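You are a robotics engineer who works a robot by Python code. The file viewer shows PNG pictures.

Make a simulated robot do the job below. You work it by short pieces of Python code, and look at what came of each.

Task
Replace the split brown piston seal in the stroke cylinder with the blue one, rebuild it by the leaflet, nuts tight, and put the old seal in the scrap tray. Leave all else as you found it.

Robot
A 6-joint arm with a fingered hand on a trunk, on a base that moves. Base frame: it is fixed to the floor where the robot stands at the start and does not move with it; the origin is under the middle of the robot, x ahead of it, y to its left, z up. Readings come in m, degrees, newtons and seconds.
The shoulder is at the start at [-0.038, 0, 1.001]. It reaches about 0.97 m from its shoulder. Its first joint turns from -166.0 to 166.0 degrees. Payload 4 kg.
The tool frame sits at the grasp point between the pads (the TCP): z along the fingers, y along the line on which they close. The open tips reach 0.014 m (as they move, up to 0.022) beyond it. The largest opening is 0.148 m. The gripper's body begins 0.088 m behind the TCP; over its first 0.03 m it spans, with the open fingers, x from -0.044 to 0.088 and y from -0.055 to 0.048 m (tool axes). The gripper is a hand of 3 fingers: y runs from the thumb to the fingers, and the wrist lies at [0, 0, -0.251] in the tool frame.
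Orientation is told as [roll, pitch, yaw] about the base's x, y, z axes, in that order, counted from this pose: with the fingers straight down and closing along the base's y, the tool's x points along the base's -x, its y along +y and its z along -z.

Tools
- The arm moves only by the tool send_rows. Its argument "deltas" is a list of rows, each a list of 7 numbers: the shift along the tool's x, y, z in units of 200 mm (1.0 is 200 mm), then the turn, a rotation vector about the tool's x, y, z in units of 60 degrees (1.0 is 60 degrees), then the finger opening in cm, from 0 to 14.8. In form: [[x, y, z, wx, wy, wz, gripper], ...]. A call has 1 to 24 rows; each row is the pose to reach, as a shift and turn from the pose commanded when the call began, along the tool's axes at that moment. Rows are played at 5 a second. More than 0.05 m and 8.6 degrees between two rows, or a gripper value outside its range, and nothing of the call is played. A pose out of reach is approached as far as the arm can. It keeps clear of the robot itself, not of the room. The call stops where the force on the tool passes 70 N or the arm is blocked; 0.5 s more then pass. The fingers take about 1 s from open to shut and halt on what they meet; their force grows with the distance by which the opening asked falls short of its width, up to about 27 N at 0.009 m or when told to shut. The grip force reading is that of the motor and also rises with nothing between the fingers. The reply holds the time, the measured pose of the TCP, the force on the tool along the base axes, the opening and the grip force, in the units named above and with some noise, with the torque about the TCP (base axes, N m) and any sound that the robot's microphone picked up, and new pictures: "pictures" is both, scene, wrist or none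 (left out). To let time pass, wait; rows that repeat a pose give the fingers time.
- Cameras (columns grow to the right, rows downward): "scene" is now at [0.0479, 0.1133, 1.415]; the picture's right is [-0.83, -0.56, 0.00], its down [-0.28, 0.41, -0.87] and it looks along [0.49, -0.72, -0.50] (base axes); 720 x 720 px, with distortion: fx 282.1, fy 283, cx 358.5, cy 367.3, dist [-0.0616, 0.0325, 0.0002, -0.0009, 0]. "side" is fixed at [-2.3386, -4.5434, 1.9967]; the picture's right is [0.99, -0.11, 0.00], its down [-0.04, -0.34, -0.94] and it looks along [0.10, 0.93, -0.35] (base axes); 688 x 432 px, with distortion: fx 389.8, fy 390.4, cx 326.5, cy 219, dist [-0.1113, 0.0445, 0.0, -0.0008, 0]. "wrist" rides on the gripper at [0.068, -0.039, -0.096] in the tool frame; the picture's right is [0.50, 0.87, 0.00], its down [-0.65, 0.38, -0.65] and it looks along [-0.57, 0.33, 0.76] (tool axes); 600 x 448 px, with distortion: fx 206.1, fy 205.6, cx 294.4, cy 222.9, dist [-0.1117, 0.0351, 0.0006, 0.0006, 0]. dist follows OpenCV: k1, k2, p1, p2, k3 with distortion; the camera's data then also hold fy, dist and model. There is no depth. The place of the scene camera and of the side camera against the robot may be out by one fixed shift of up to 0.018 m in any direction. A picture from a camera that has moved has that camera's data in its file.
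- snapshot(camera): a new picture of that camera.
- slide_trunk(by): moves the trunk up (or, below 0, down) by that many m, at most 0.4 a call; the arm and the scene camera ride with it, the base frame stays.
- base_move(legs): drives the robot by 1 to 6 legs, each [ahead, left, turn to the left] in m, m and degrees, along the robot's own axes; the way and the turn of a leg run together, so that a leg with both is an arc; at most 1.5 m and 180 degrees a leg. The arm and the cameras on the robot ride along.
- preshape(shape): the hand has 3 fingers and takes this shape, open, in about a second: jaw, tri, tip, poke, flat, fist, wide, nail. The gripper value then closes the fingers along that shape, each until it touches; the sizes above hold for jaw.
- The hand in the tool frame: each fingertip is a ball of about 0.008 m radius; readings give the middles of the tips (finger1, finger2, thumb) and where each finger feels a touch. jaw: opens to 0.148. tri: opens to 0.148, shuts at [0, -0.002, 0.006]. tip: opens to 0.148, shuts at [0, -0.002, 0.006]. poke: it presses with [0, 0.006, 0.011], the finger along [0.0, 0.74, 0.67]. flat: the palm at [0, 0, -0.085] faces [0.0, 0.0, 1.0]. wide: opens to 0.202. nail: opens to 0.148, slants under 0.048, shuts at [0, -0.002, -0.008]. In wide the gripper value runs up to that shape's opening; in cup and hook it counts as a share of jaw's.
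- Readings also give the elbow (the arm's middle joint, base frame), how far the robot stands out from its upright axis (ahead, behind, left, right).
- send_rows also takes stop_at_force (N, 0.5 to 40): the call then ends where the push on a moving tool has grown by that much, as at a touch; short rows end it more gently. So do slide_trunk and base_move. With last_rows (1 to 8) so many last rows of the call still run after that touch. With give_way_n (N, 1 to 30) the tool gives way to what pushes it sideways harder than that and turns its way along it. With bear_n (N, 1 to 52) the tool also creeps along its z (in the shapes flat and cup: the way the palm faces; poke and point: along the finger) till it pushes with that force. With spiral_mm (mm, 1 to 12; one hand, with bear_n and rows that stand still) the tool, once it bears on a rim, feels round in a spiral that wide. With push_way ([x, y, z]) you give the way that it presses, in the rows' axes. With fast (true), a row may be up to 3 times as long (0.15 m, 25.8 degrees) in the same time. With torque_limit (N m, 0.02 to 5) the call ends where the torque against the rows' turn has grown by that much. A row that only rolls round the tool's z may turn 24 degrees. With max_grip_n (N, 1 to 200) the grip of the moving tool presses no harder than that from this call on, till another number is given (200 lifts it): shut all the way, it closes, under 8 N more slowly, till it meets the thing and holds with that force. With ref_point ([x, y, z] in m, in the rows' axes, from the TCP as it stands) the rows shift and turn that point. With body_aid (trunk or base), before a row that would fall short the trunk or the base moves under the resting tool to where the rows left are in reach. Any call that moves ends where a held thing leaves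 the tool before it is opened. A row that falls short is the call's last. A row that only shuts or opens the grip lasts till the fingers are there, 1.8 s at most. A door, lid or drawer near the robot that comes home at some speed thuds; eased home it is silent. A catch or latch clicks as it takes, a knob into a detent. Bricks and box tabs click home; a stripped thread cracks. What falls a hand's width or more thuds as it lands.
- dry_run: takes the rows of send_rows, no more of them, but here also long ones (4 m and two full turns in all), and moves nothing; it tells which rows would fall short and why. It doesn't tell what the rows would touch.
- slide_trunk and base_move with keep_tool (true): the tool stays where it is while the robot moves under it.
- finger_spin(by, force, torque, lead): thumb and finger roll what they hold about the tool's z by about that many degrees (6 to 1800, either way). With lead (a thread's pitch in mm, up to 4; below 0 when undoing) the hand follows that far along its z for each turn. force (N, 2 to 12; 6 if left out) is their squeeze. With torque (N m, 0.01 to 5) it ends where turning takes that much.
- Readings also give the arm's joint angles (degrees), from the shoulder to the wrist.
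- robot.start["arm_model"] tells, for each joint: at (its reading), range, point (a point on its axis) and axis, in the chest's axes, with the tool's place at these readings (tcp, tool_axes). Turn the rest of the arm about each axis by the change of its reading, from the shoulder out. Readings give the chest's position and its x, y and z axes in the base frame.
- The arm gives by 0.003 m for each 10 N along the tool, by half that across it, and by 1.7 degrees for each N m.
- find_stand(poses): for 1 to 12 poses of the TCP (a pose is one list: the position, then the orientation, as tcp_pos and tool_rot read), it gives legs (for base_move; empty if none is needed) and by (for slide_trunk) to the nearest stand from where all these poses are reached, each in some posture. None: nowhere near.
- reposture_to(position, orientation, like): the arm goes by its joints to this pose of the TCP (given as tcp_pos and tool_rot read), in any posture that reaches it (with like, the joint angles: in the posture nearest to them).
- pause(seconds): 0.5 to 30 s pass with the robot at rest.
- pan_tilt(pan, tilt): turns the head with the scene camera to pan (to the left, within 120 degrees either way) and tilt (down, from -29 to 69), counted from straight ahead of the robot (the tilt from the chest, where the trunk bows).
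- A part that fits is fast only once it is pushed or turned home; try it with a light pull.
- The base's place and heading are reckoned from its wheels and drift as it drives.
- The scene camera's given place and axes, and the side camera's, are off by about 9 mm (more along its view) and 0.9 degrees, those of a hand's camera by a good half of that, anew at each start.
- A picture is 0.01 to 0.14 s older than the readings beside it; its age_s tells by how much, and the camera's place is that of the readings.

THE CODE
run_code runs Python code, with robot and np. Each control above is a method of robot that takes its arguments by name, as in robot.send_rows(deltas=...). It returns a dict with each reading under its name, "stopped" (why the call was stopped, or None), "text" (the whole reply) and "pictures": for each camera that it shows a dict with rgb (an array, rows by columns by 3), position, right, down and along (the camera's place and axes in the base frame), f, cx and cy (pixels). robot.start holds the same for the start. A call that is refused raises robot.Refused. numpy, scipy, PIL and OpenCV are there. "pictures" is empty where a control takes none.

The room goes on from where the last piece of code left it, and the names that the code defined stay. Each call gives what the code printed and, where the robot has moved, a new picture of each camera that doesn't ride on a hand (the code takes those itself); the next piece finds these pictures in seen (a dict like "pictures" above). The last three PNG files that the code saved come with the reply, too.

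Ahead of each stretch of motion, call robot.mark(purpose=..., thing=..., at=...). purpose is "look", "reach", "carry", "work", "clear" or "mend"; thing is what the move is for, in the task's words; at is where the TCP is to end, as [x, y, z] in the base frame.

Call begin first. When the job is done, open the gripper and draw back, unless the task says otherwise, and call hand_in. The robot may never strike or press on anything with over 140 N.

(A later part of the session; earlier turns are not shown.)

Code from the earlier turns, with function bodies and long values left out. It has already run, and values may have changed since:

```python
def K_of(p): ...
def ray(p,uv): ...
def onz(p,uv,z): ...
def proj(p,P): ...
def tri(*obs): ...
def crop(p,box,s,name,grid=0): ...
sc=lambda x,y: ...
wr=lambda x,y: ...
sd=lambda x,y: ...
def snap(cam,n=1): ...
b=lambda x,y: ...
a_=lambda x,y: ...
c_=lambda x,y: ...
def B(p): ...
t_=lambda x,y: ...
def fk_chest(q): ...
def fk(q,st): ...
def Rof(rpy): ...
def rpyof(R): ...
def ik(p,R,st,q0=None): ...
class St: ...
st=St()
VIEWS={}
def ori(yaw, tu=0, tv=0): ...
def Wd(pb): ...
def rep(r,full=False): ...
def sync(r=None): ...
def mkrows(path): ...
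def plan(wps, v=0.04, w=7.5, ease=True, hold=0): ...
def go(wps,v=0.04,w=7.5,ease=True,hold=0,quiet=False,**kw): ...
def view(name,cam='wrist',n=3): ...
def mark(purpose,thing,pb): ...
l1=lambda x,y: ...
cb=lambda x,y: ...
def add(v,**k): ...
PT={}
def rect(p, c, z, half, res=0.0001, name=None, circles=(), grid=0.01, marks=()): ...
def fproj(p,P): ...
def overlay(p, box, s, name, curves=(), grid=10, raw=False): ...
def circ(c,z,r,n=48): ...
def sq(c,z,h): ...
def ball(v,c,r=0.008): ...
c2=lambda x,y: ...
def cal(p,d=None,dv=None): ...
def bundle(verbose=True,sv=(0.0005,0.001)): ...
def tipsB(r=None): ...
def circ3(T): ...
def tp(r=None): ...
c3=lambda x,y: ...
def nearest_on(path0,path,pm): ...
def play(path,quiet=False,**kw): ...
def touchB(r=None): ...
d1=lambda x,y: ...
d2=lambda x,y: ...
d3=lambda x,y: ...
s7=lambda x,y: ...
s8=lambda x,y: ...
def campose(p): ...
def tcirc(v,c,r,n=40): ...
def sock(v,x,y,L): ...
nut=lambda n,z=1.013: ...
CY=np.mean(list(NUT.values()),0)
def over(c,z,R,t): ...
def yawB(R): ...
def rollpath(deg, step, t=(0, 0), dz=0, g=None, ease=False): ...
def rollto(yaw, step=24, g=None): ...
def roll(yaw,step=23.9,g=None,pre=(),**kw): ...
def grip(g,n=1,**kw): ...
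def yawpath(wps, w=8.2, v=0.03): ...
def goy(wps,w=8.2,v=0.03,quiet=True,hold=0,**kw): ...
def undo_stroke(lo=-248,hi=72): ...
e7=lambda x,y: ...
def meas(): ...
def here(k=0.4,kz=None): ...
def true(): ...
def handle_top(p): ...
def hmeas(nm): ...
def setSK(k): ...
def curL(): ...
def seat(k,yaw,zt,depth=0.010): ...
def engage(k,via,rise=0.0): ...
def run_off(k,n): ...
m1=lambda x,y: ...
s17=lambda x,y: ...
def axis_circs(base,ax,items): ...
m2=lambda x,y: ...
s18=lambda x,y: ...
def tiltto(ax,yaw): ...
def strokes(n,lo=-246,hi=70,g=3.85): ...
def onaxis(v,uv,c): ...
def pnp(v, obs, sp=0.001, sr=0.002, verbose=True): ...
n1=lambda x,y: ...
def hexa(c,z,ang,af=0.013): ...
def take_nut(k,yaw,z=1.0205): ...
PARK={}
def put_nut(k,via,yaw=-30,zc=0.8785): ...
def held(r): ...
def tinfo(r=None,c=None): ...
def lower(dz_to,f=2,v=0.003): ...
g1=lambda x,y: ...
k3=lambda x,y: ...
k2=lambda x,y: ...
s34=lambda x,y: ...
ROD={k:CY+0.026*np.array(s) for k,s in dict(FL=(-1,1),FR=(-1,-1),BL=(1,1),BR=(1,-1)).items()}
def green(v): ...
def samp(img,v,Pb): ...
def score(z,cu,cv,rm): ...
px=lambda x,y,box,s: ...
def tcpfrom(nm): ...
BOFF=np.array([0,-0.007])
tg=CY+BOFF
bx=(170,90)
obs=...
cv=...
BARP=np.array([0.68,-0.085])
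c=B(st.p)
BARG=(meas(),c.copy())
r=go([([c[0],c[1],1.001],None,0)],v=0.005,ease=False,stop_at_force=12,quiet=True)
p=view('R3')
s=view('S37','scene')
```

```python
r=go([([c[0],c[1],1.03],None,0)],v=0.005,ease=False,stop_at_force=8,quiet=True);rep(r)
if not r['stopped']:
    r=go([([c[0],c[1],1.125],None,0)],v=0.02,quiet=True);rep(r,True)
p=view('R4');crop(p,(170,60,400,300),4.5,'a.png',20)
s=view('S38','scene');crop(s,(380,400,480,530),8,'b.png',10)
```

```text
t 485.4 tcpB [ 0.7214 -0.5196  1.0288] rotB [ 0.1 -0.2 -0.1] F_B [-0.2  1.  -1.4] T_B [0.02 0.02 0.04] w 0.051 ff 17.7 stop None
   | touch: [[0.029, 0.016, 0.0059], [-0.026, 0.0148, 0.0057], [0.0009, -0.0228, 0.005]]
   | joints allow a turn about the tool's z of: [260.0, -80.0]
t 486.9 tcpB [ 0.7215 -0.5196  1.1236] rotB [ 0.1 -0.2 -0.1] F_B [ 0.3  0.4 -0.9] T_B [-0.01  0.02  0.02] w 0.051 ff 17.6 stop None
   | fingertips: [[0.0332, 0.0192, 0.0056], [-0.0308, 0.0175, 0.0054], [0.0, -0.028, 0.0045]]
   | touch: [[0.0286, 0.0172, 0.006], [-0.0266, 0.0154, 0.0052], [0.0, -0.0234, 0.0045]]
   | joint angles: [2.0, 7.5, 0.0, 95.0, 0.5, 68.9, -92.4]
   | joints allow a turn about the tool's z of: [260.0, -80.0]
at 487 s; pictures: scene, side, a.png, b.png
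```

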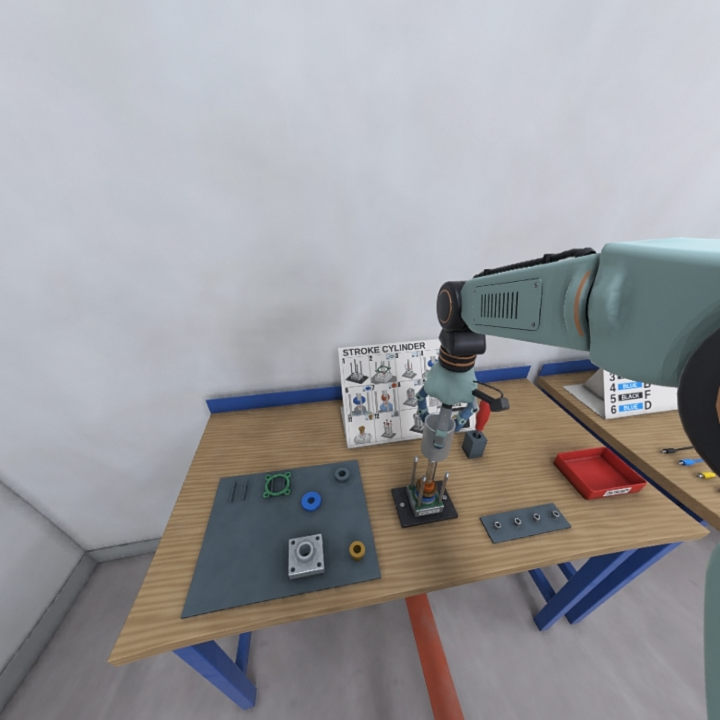

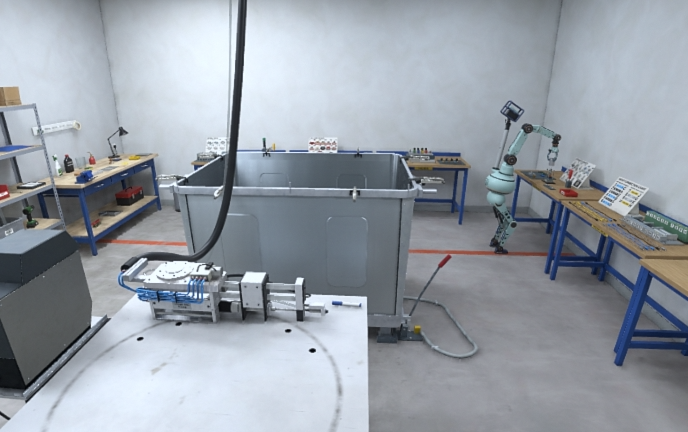

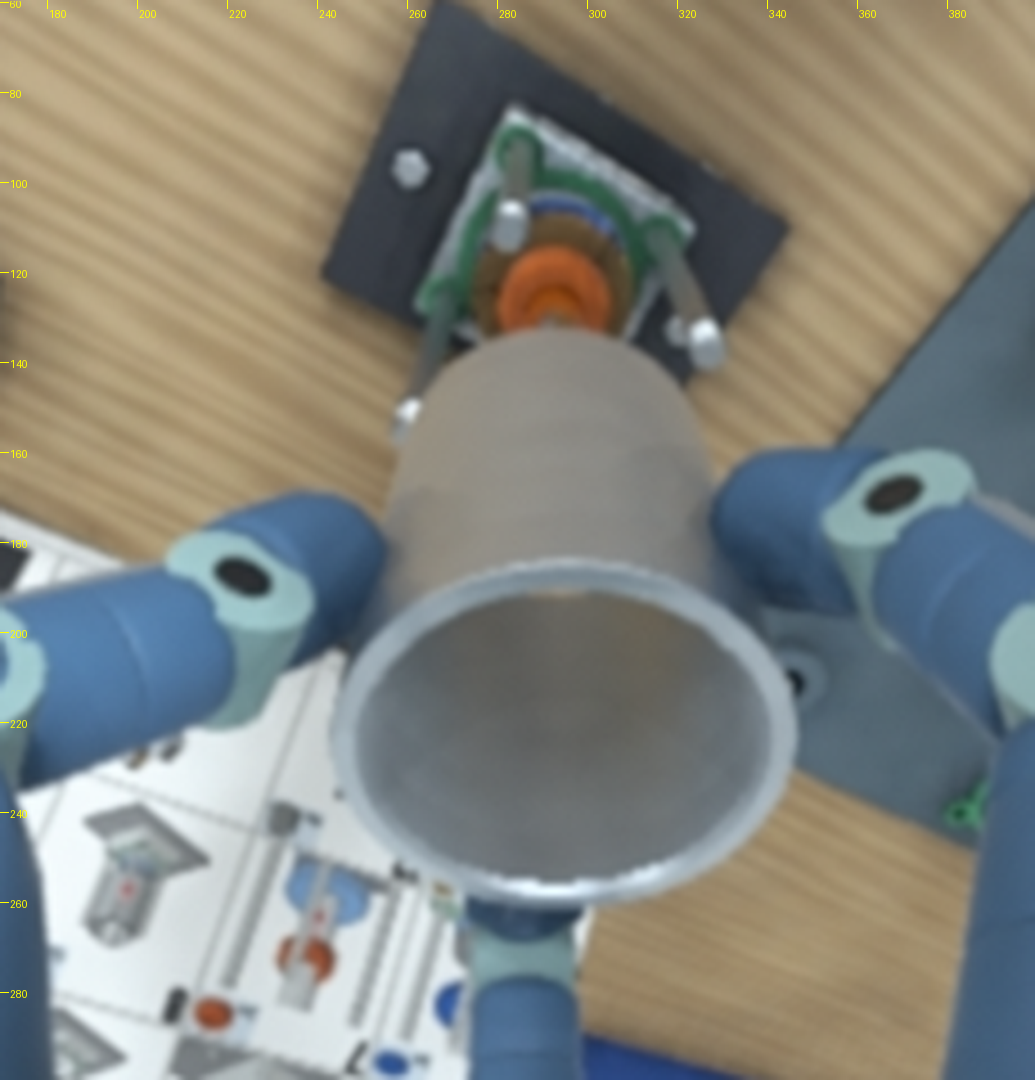

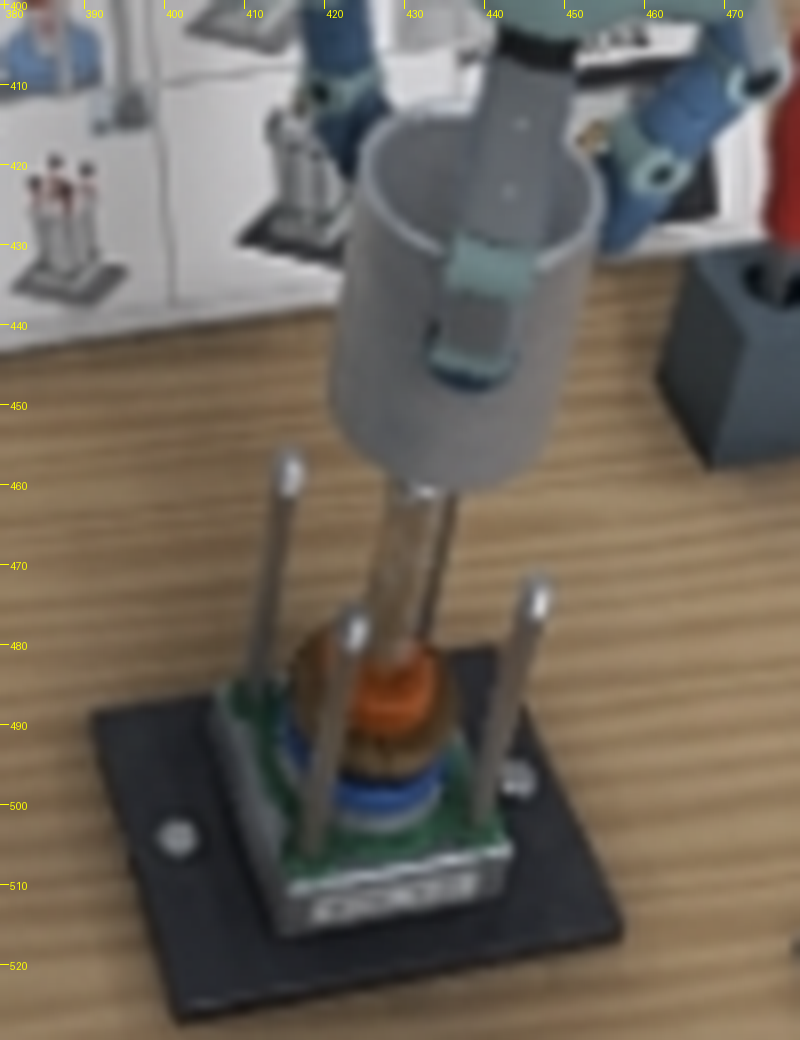

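```python
tg=BARP+BOFF
r=goy([([c[0]-0.01,c[1]+0.12,1.125],0),([tg[0]+0.003,tg[1]-0.04,1.02],0),([*tg,0.975],0),([*tg,0.948],0)],v=0.04);rep(r)
r=lower(0.930,f=2.5);true()
p=view('R5');crop(p,(170,60,400,300),4.5,'a.png',20)
s=view('S39','scene',5);crop(s,(390,440,470,530),11,'b.png',10)
```

```text
t 490.1 tcpB [ 0.6815 -0.09    0.9468] rotB [ 0.1 -0.2 -0.1] F_B [-0.1 -0.6 -1.5] T_B [0.02 0.   0.  ] w 0.051 ff 17.9 stop None
   | touch: [[0.0278, 0.0174, 0.0062], [-0.0261, 0.0161, 0.0055], [-0.0006, -0.0232, 0.0049]]
   | joints allow a turn about the tool's z of: [210.0, -130.0]
t 492.0 tcpB [ 0.6819 -0.0903  0.9324] rotB [ 0.3 -0.4 -0.1] F_B [ 0.3 -0.1 -0.4] T_B [ 0.04 -0.01  0.01] w 0.051 ff 18.1 stop stopped in row 6: the force on the tool changed by as much as was asked; the commanded pose now lies on the row's line, as far along as the tool got
   | touch: [[0.0275, 0.0167, 0.0063], [-0.0264, 0.0162, 0.0054], [0.0003, -0.0229, 0.0051]]
   | joints allow a turn about the tool's z of: [210.0, -130.0]
   | stopped in row 6: the force on the tool changed by as much as was asked; the commanded pose now lies on the row's line, as far along as the tool got
   meas [ 0.683  -0.0909  0.9333] [ 0.21 -0.37 -0.09] cmd [ 0.681  -0.0912  0.9324]
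at 492 s; pictures: scene, side, a.png, b.png
```

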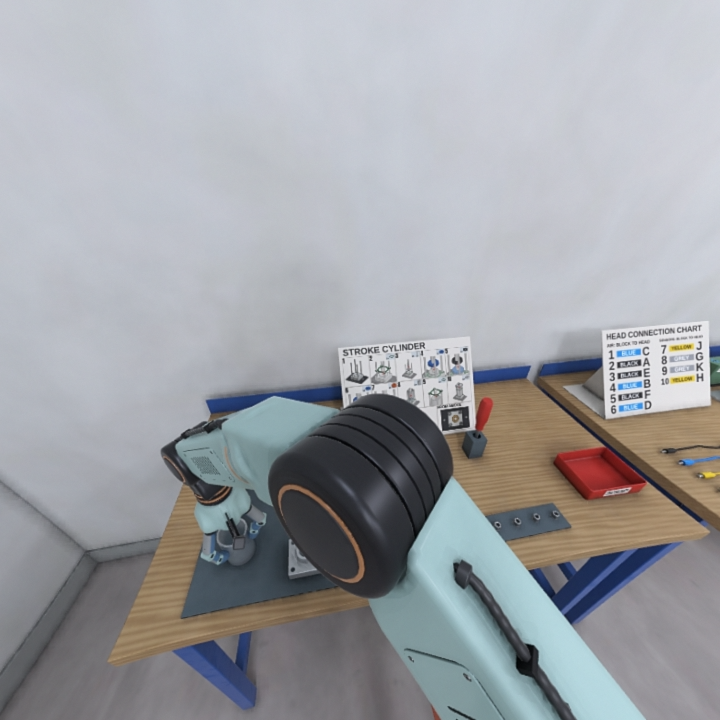

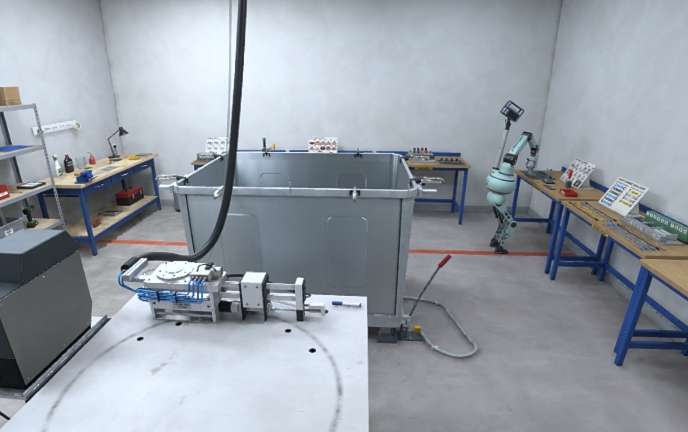

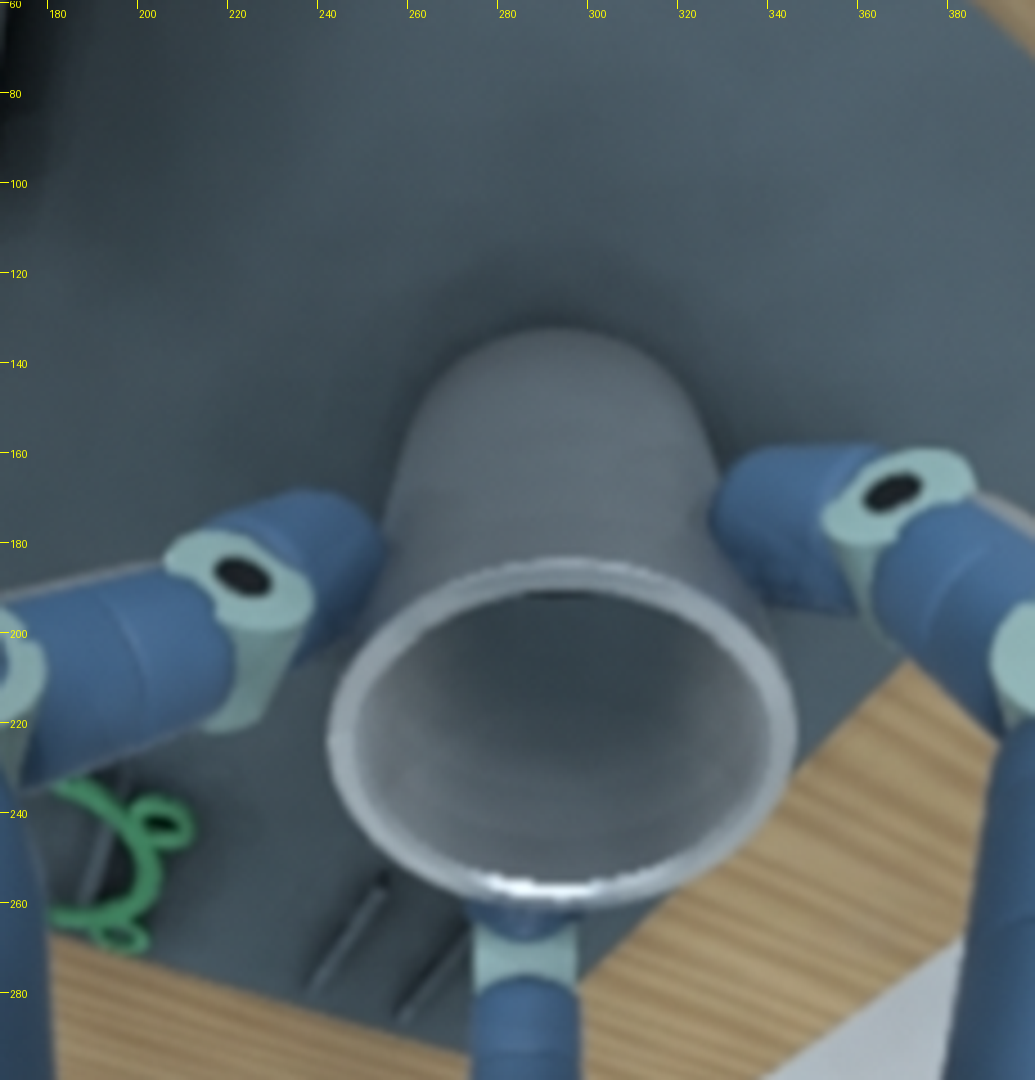

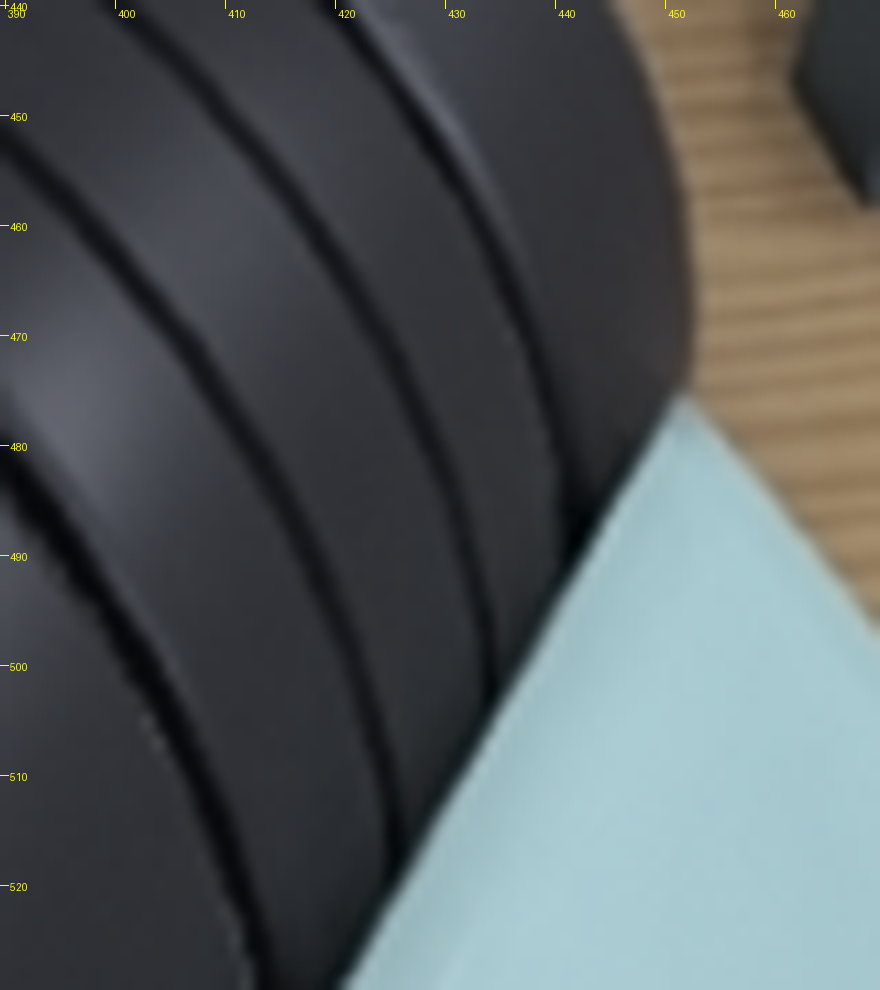

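```python
bx=(170,60)
obs=[('boltR',px(410,168,bx,4.5)),('plFL',px(792,229,bx,4.5)),('plBR',px(320,273,bx,4.5)),('ring',px(795,684,bx,4.5))]
pnp('R4',obs[:3],sp=0.001,sr=0.002)
cv=[circ(CY,0.946,0.016),circ(CY,0.934,0.0245),circ(CY,0.915,0.0245),circ(CY,0.8985,0.031)]
overlay('R4',(255,80,335,145),13,'a.png',cv,10)
bx=(380,400)
obs=[('boltL',px(176,837,bx,8)),('boltR',px(517,777,bx,8)),('plFL',px(180,1020,bx,8)),('plFR',px(624,935,bx,8)),('plBL',px(88,713,bx,8))]
pnp('S38',obs)
cv=[circ(CY,0.946,0.016),circ(CY,0.934,0.0245),circ(CY,0.915,0.0245),circ(CY,0.8985,0.031)]+[circ(ROD[k],1.012,0.004) for k in ROD]
overlay('S38',(400,450,455,520),15,'b.png',cv,10)
crop(VIEWS['S38'],(400,450,455,520),15,'c.png',10)
```

```text
R4 dv [-0.2  0.1 -0.1] [-0.    0.01 -0.05] res [[0.2, 0.1], [0.0, -0.4], [-0.3, 0.2]]
S38 dv [ 0.1 -0.1  0.2] [ 0.01  0.01 -0.02] res [[0.3, 0.2], [-0.2, 0.2], [-0.5, -0.5], [0.3, -0.4], [0.1, 0.2]]
at 492 s; pictures: a.png, b.png, c.png
```

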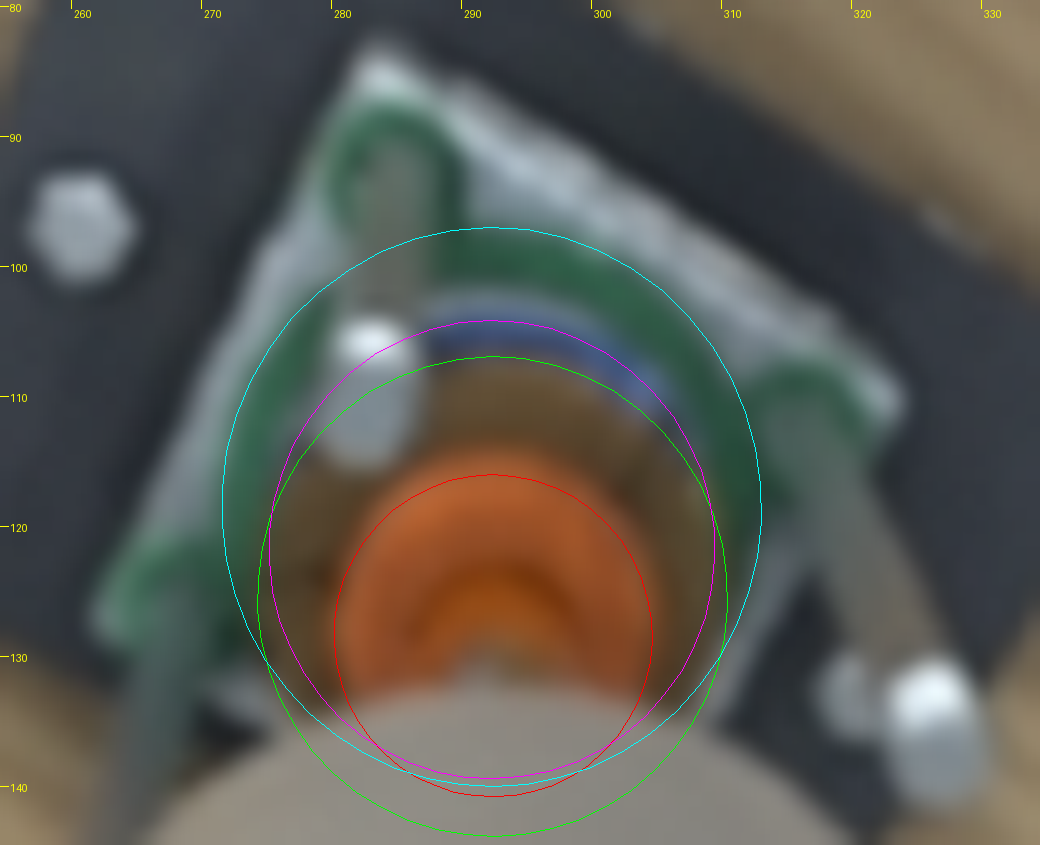

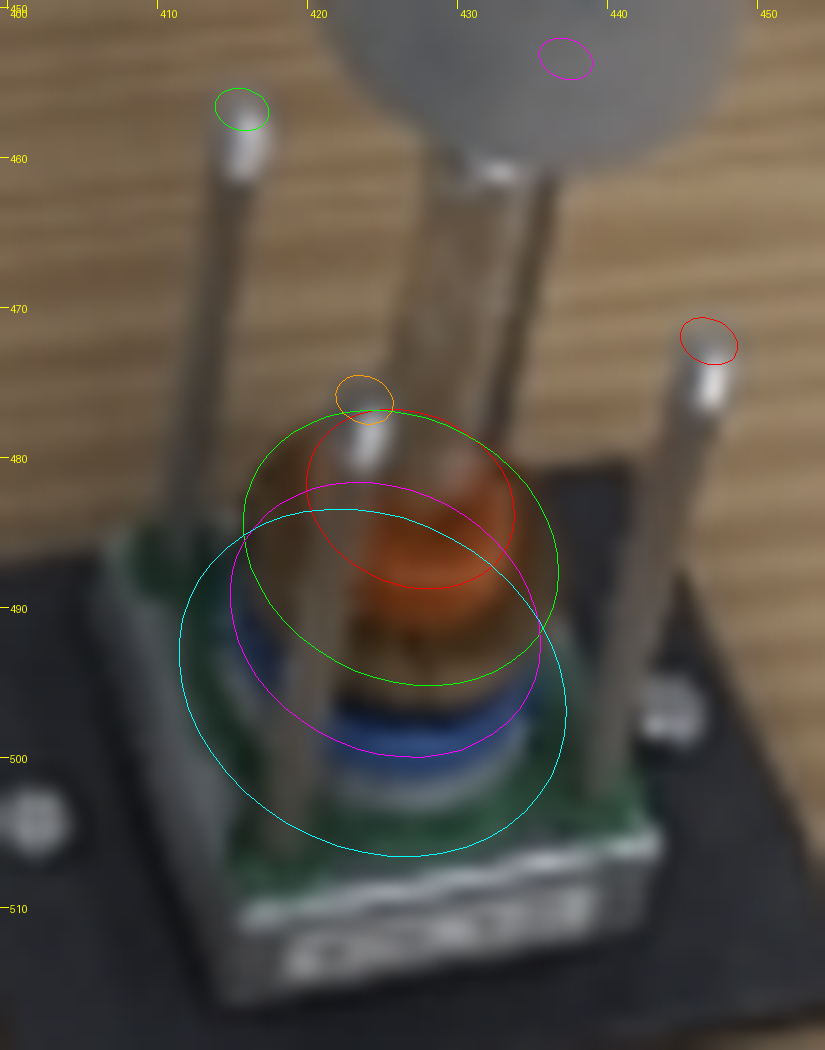

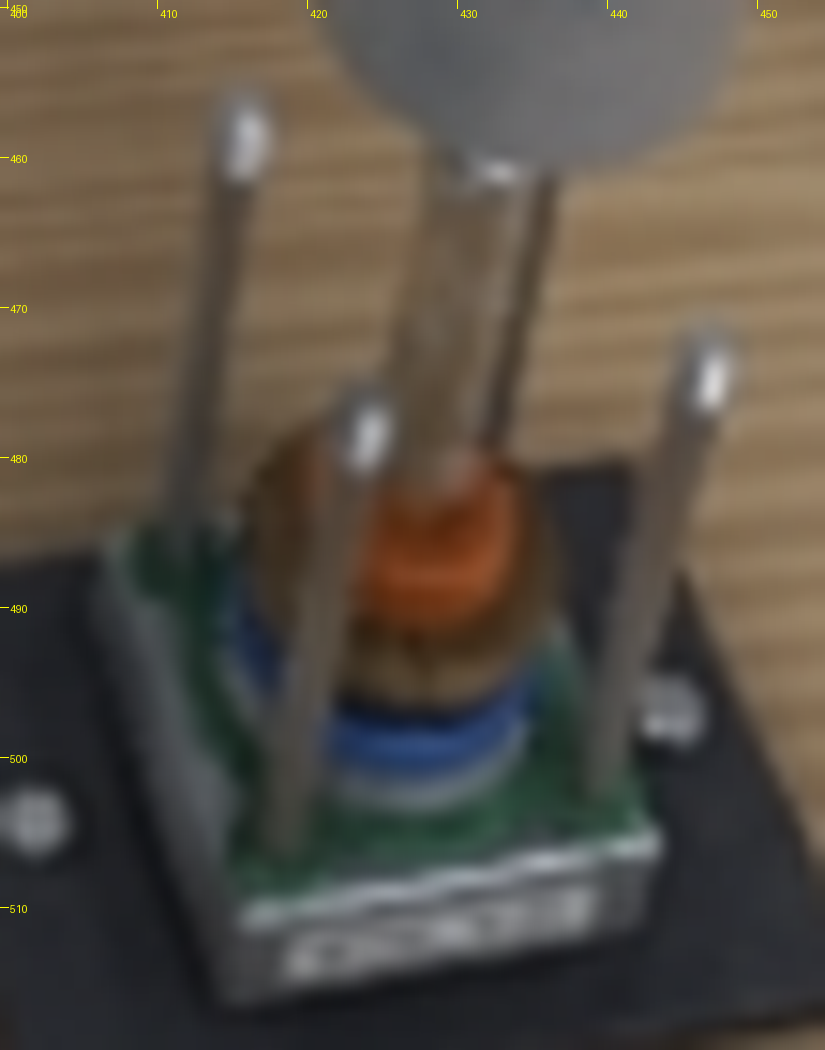

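```python
here(0.6);c=B(st.p);PARK['barrel']=(c.copy(),0);print(c)
mark('clear','barrel',[c[0],c[1],0.99])
r=grip(8.4,2);rep(r)
SOFF=np.array([0,-0.008]);tg=CY+SOFF
r=go([([c[0],c[1],0.985],ori(0),8.6)],v=0.02,quiet=True)
mark('reach','orange bumper',[*tg,0.952])
r=goy([([c[0]+0.005,c[1]-0.07,1.04],0,8),([tg[0]-0.005,tg[1]+0.10,1.07],0,6.5),([*tg,1.06],0,6),([*tg,1.025],0,6)],v=0.04,hold=1);rep(r,True);true()
p=view('U1');crop(p,(200,80,390,290),5,'a.png',20)
s=view('S40','scene',5);crop(s,(200,440,380,600),5.5,'b.png',10)
```

```text
[ 0.6822 -0.091   0.9329]
t 493.4 tcpB [ 0.6819 -0.0902  0.9324] rotB [ 0.2 -0.3 -0.2] F_B [ 0.1  0.1 -0.7] T_B [0.03 0.06 0.02] w 0.084 ff 0.0 stop None
   | mean force: [-0.22, 0.2, 0.35]
   | joints allow a turn about the tool's z of: [210.0, -130.0]
t 497.8 tcpB [ 0.7187 -0.5203  1.0232] rotB [-0.1  0.2 -0.1] F_B [ 1.3 -0.1  0. ] T_B [0.01 0.   0.02] w 0.0591 ff 0.0 stop None
   | fingertips: [[0.0327, 0.0177, 0.0064], [-0.0333, 0.0189, 0.0061], [0.0008, -0.0381, 0.0063]]
   | joint angles: [1.9, 13.1, 0.0, 104.5, 0.2, 54.3, -92.3]
   | joints allow a turn about the tool's z of: [260.0, -80.0]
   meas [ 0.72   -0.5208  1.0244] [-0.08  0.21 -0.06] cmd [ 0.7215 -0.5224  1.025 ]
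at 498 s; pictures: scene, side, a.png, b.png
```

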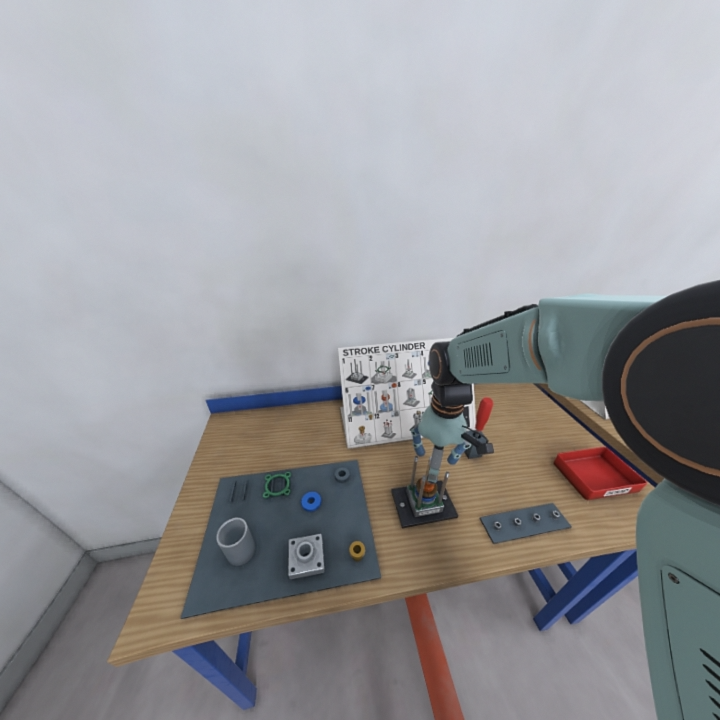

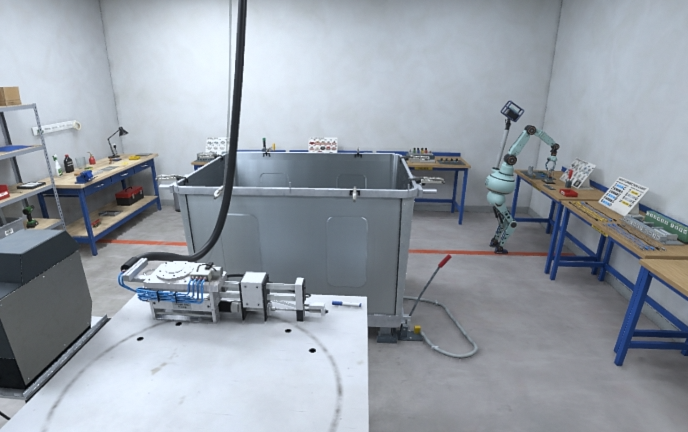

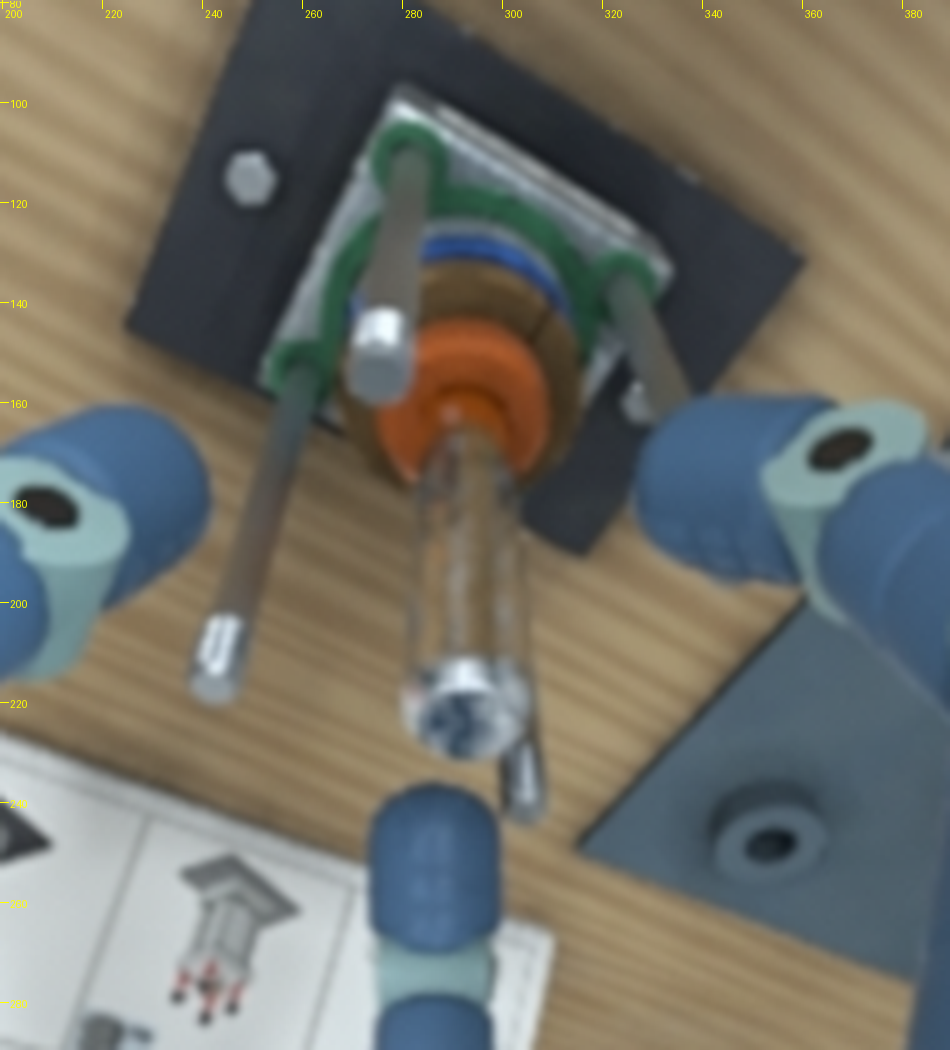

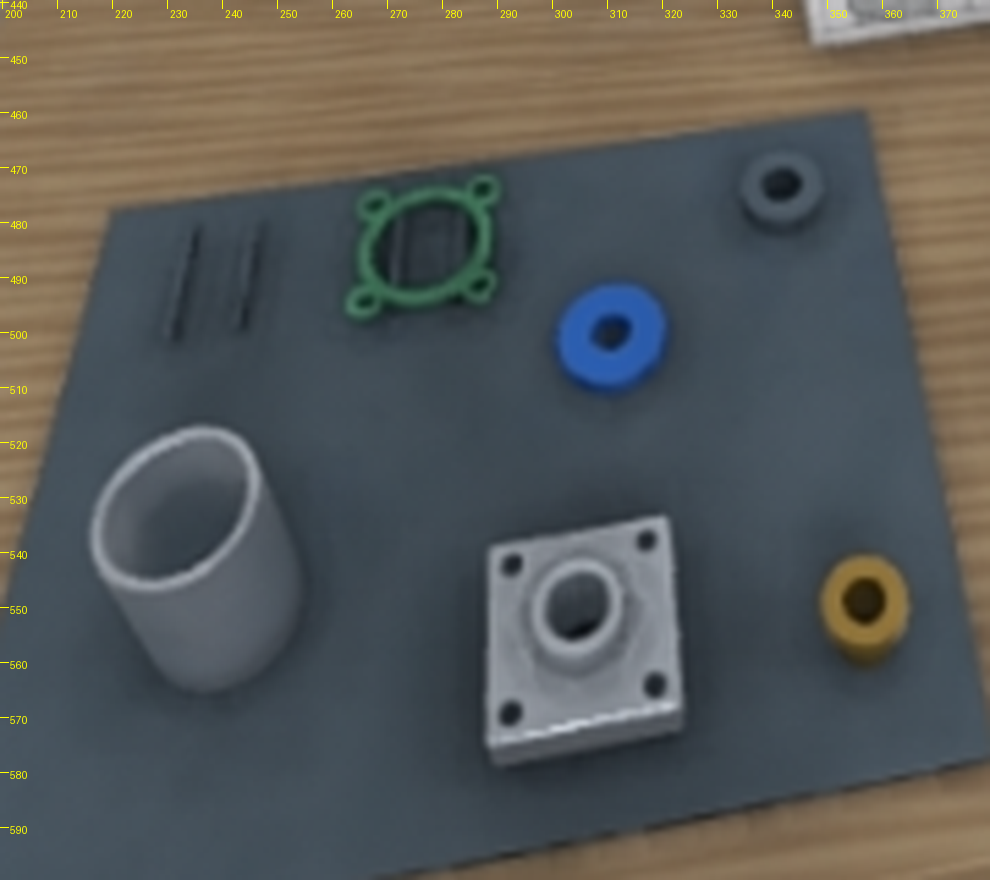

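```python
bx=(200,80)
obs=[('boltR',px(251,179,bx,5)),('plFL',px(807,261,bx,5)),('plBR',px(122,326,bx,5)),('matBR',px(576,849,bx,5)),('ring',px(769,845,bx,5)),('plBL',px(585,558,bx,5))]
pnp('U1',obs,sp=0.002,sr=0.003);print(tcpfrom('U1'))
cv=[circ(CY,0.948,0.016),circ(CY,0.937,0.0245),circ(CY,0.918,0.0245),circ(CY,0.937,0.016),circ(CY,1.03,0.006),circ(CY,0.8985,0.031)]+[circ(ROD[k],1.012,0.0035) for k in ROD]
overlay('U1',(250,105,330,240),8.5,'a.png',cv,10)
crop(VIEWS['U1'],(255,110,325,190),14,'b.png',10)
```

```text
U1 dv [-0.3 -0.7  0.2] [-0.02  0.07 -0.03] res [[-0.1, 0.2], [0.0, -0.1], [0.4, -0.1], [-0.1, -0.0], [0.4, 0.2], [-0.5, -0.2]]
(array([ 0.72  , -0.5212,  1.0243]), array([-0.0234,  0.2242,  0.0327]))
at 498 s; pictures: a.png, b.png
```

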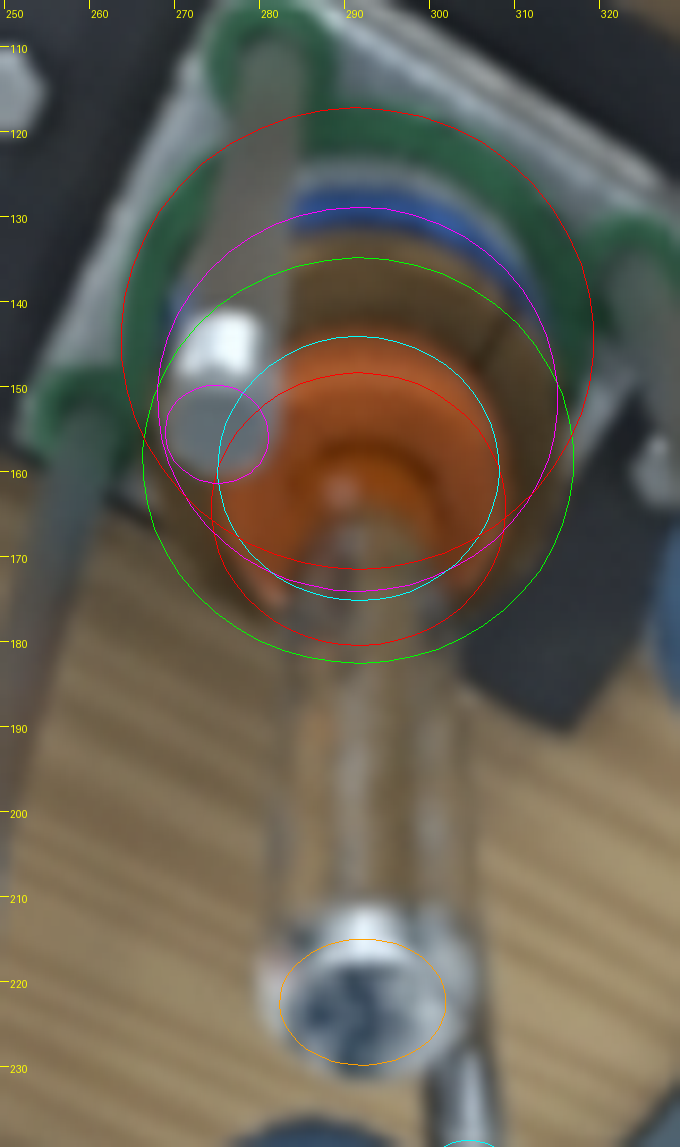

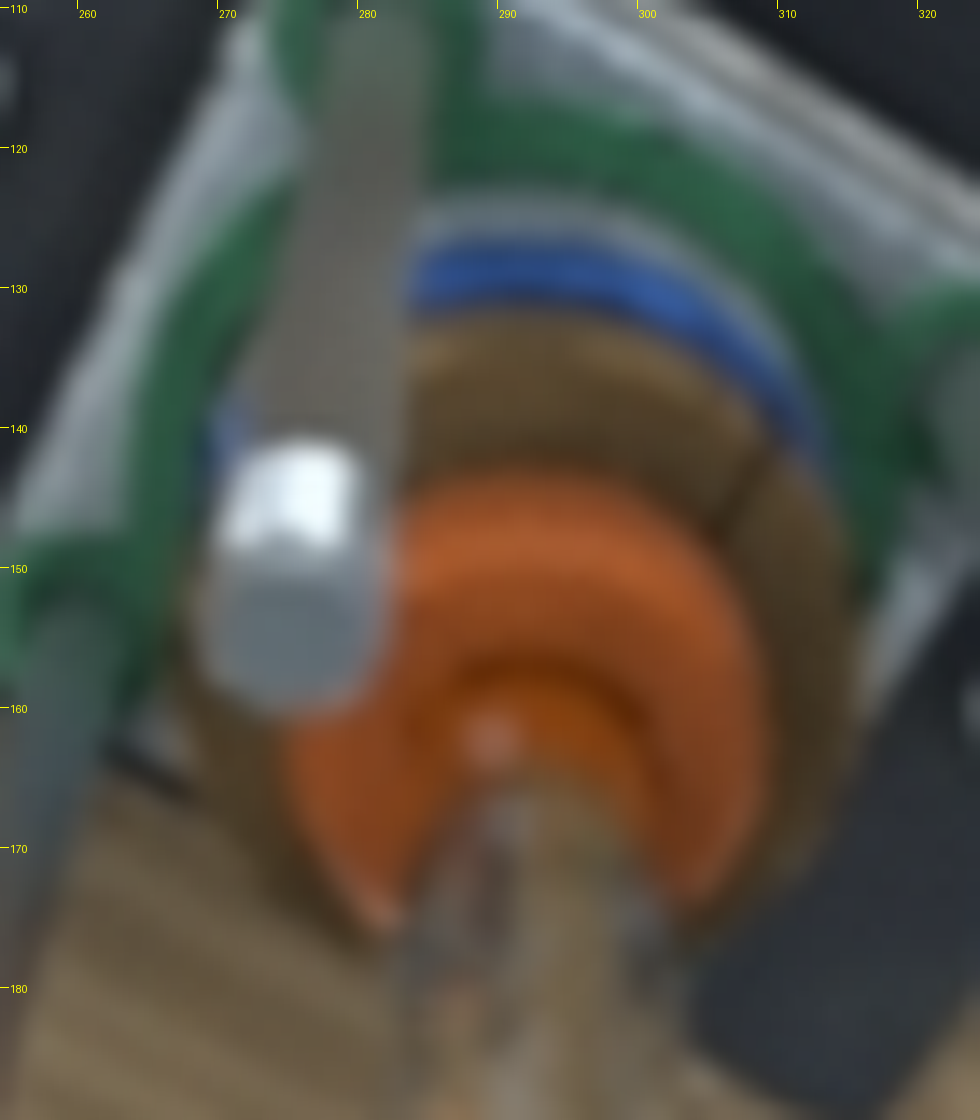

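```python
st.p=Wd([0.7200,-0.5211,1.0243]);st.R=meas()[1]
r=go([([*tg,1.012],ori(0),6),([*tg,0.975],ori(0),6)],v=0.015,quiet=True,max_grip_n=8);rep(r)
r=go([([*tg,0.9515],ori(0),5.6)],v=0.005,ease=False,stop_at_force=2.5,quiet=True);rep(r,True);true()
if not r['stopped']:
    r=grip(0,3,max_grip_n=8);rep(r,True);tinfo(r)
p=view('U2');crop(p,(170,90,410,360),4,'a.png',20)
s=view('S41','scene',5);crop(s,(390,430,480,530),10,'b.png',10)
```

```text
t 499.1 tcpB [ 0.7228 -0.5235  0.9747] rotB [-0.2  0.3 -0.2] F_B [ 0.1  0.4 -0.6] T_B [ 0.03 -0.04  0.01] w 0.0591 ff 0.0 stop None
   | joints allow a turn about the tool's z of: [260.0, -80.0]
t 500.6 tcpB [ 0.7208 -0.5213  0.9518] rotB [-0.1  0.1 -0.2] F_B [-0.5 -0.1  0.3] T_B [0.02 0.01 0.03] w 0.0547 ff 0.1 stop None
   | fingertips: [[0.0305, 0.018, 0.0066], [-0.0305, 0.0183, 0.006], [-0.0004, -0.0358, 0.0063]]
   | joint angles: [2.1, 19.7, 0.0, 107.9, 0.2, 44.2, -92.5]
   | joints allow a turn about the tool's z of: [260.0, -80.0]
   meas [ 0.7226 -0.522   0.9525] [-0.19  0.12 -0.15] cmd [ 0.7215 -0.5224  0.9515]
t 503.2 tcpB [ 0.721  -0.5218  0.9516] rotB [-0.1  0.1 -0.2] F_B [-0.2  0.2 -0.1] T_B [-0.03  0.04 -0.03] w 0.0218 ff 8.1 stop None
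   | mean force: [0.05, -0.05, 0.1]
   | fingertips: [[0.0218, 0.012, 0.0047], [-0.0177, 0.0108, 0.0053], [0.0001, -0.0118, 0.0051]]
   | touch: [[0.0176, 0.0121, 0.0073], [-0.0134, 0.0103, 0.0067], [0.0001, -0.0061, 0.0066]]
   | joint angles: [2.1, 19.8, 0.0, 107.9, 0.2, 44.2, -92.6]
   | joints allow a turn about the tool's z of: [260.0, -80.0]
   tip r 0.0216 az  169 z 0.9477 | touch r 0.0175 az  166 z 0.9451
   tip r 0.0185 az    9 z 0.9471 | touch r 0.0142 az   10 z 0.9457
   tip r 0.0197 az  -89 z 0.9473 | touch r 0.0140 az  -88 z 0.9458
at 503 s; pictures: scene, side, a.png, b.png
```

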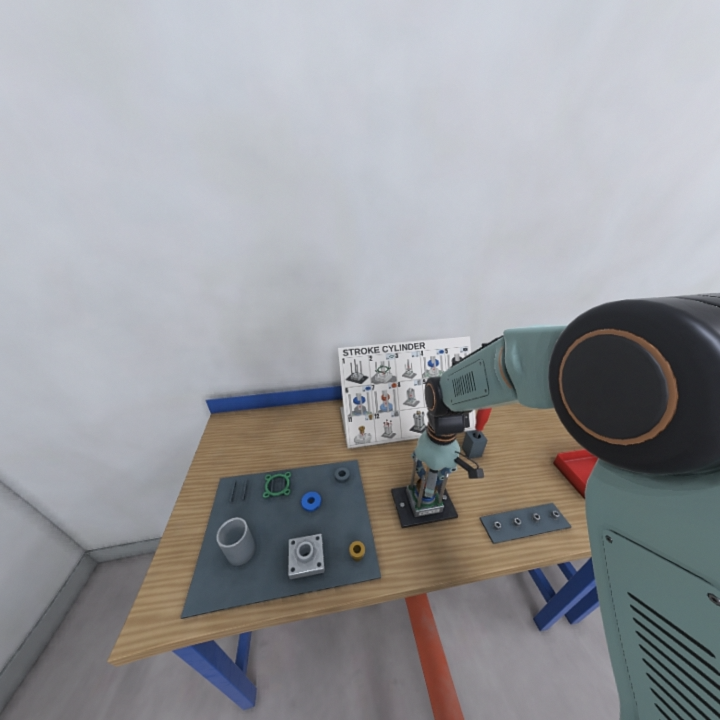

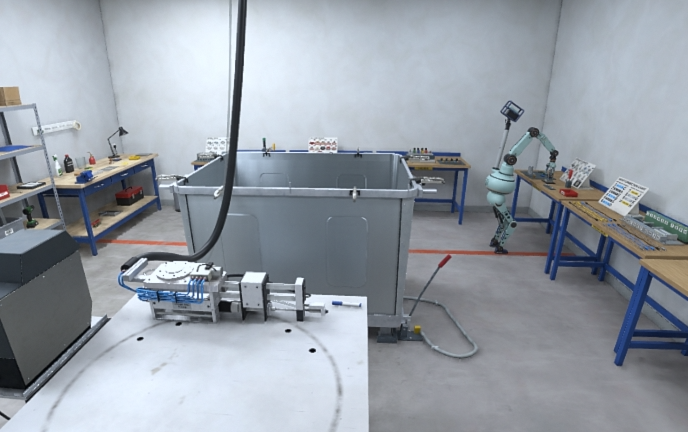

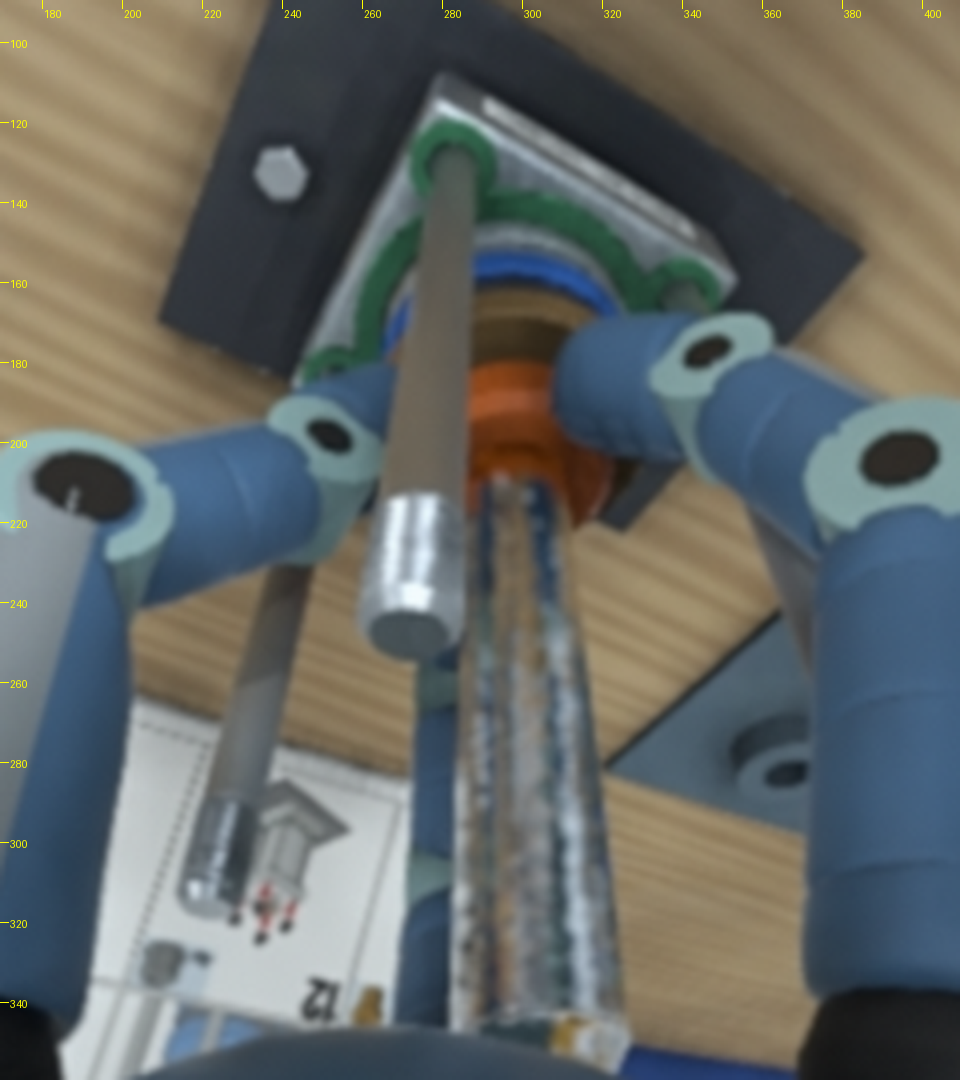

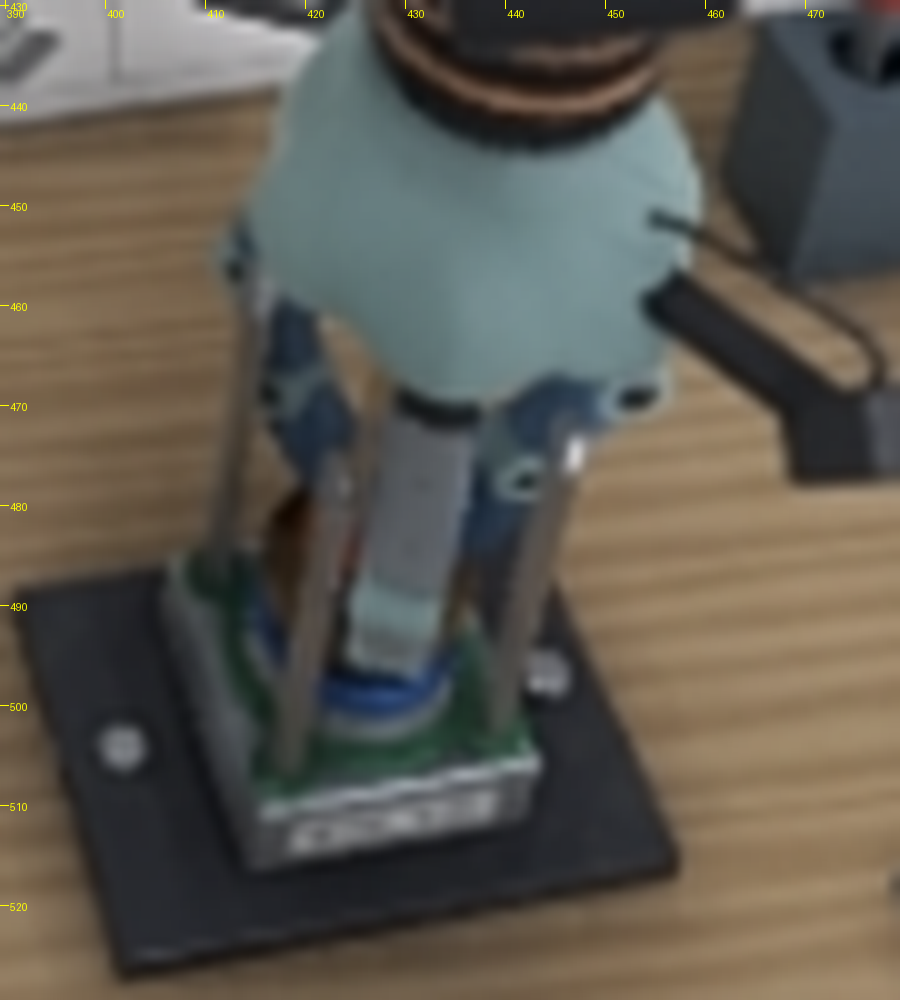

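```python
RING=B(PT['ring'])[:2];print(RING)
mark('carry','orange bumper',[*(RING+SOFF),0.896])
c=B(st.p);BUMPG=B(meas()[0]);print(BUMPG)
r=go([([c[0],c[1],0.985],None,0)],v=0.005,ease=False,stop_at_force=3,quiet=True);rep(r,True)
p=view('U3');crop(p,(170,90,410,360),4,'a.png',20)
```

```text
[ 0.8321 -0.3241]
[ 0.7233 -0.5234  0.9524]
t 504.3 tcpB [ 0.721  -0.522   0.9588] rotB [ 0.   0.1 -0.3] F_B [0.2 1.2 5.7] T_B [0.05 0.06 0.  ] w 0.0171 ff 7.9 stop stopped in row 3: the force on the tool changed by as much as was asked; the commanded pose now lies on the row's line, as far along as the tool got
   | fingertips: [[0.016, 0.0086, 0.003], [-0.0128, 0.0066, 0.0031], [-0.0004, -0.0061, 0.0034]]
   | touch: [[0.0121, 0.0097, 0.0092], [-0.0081, 0.0077, 0.0065], [0.0007, 0.0014, 0.0034]]
   | joint angles: [2.2, 19.0, 0.0, 107.5, 0.4, 45.2, -92.7]
   | joints allow a turn about the tool's z of: [260.0, -80.0]
   | stopped in row 3: the force on the tool changed by as much as was asked; the commanded pose now lies on the row's line, as far along as the tool got
at 504 s; pictures: scene, side, a.png
```

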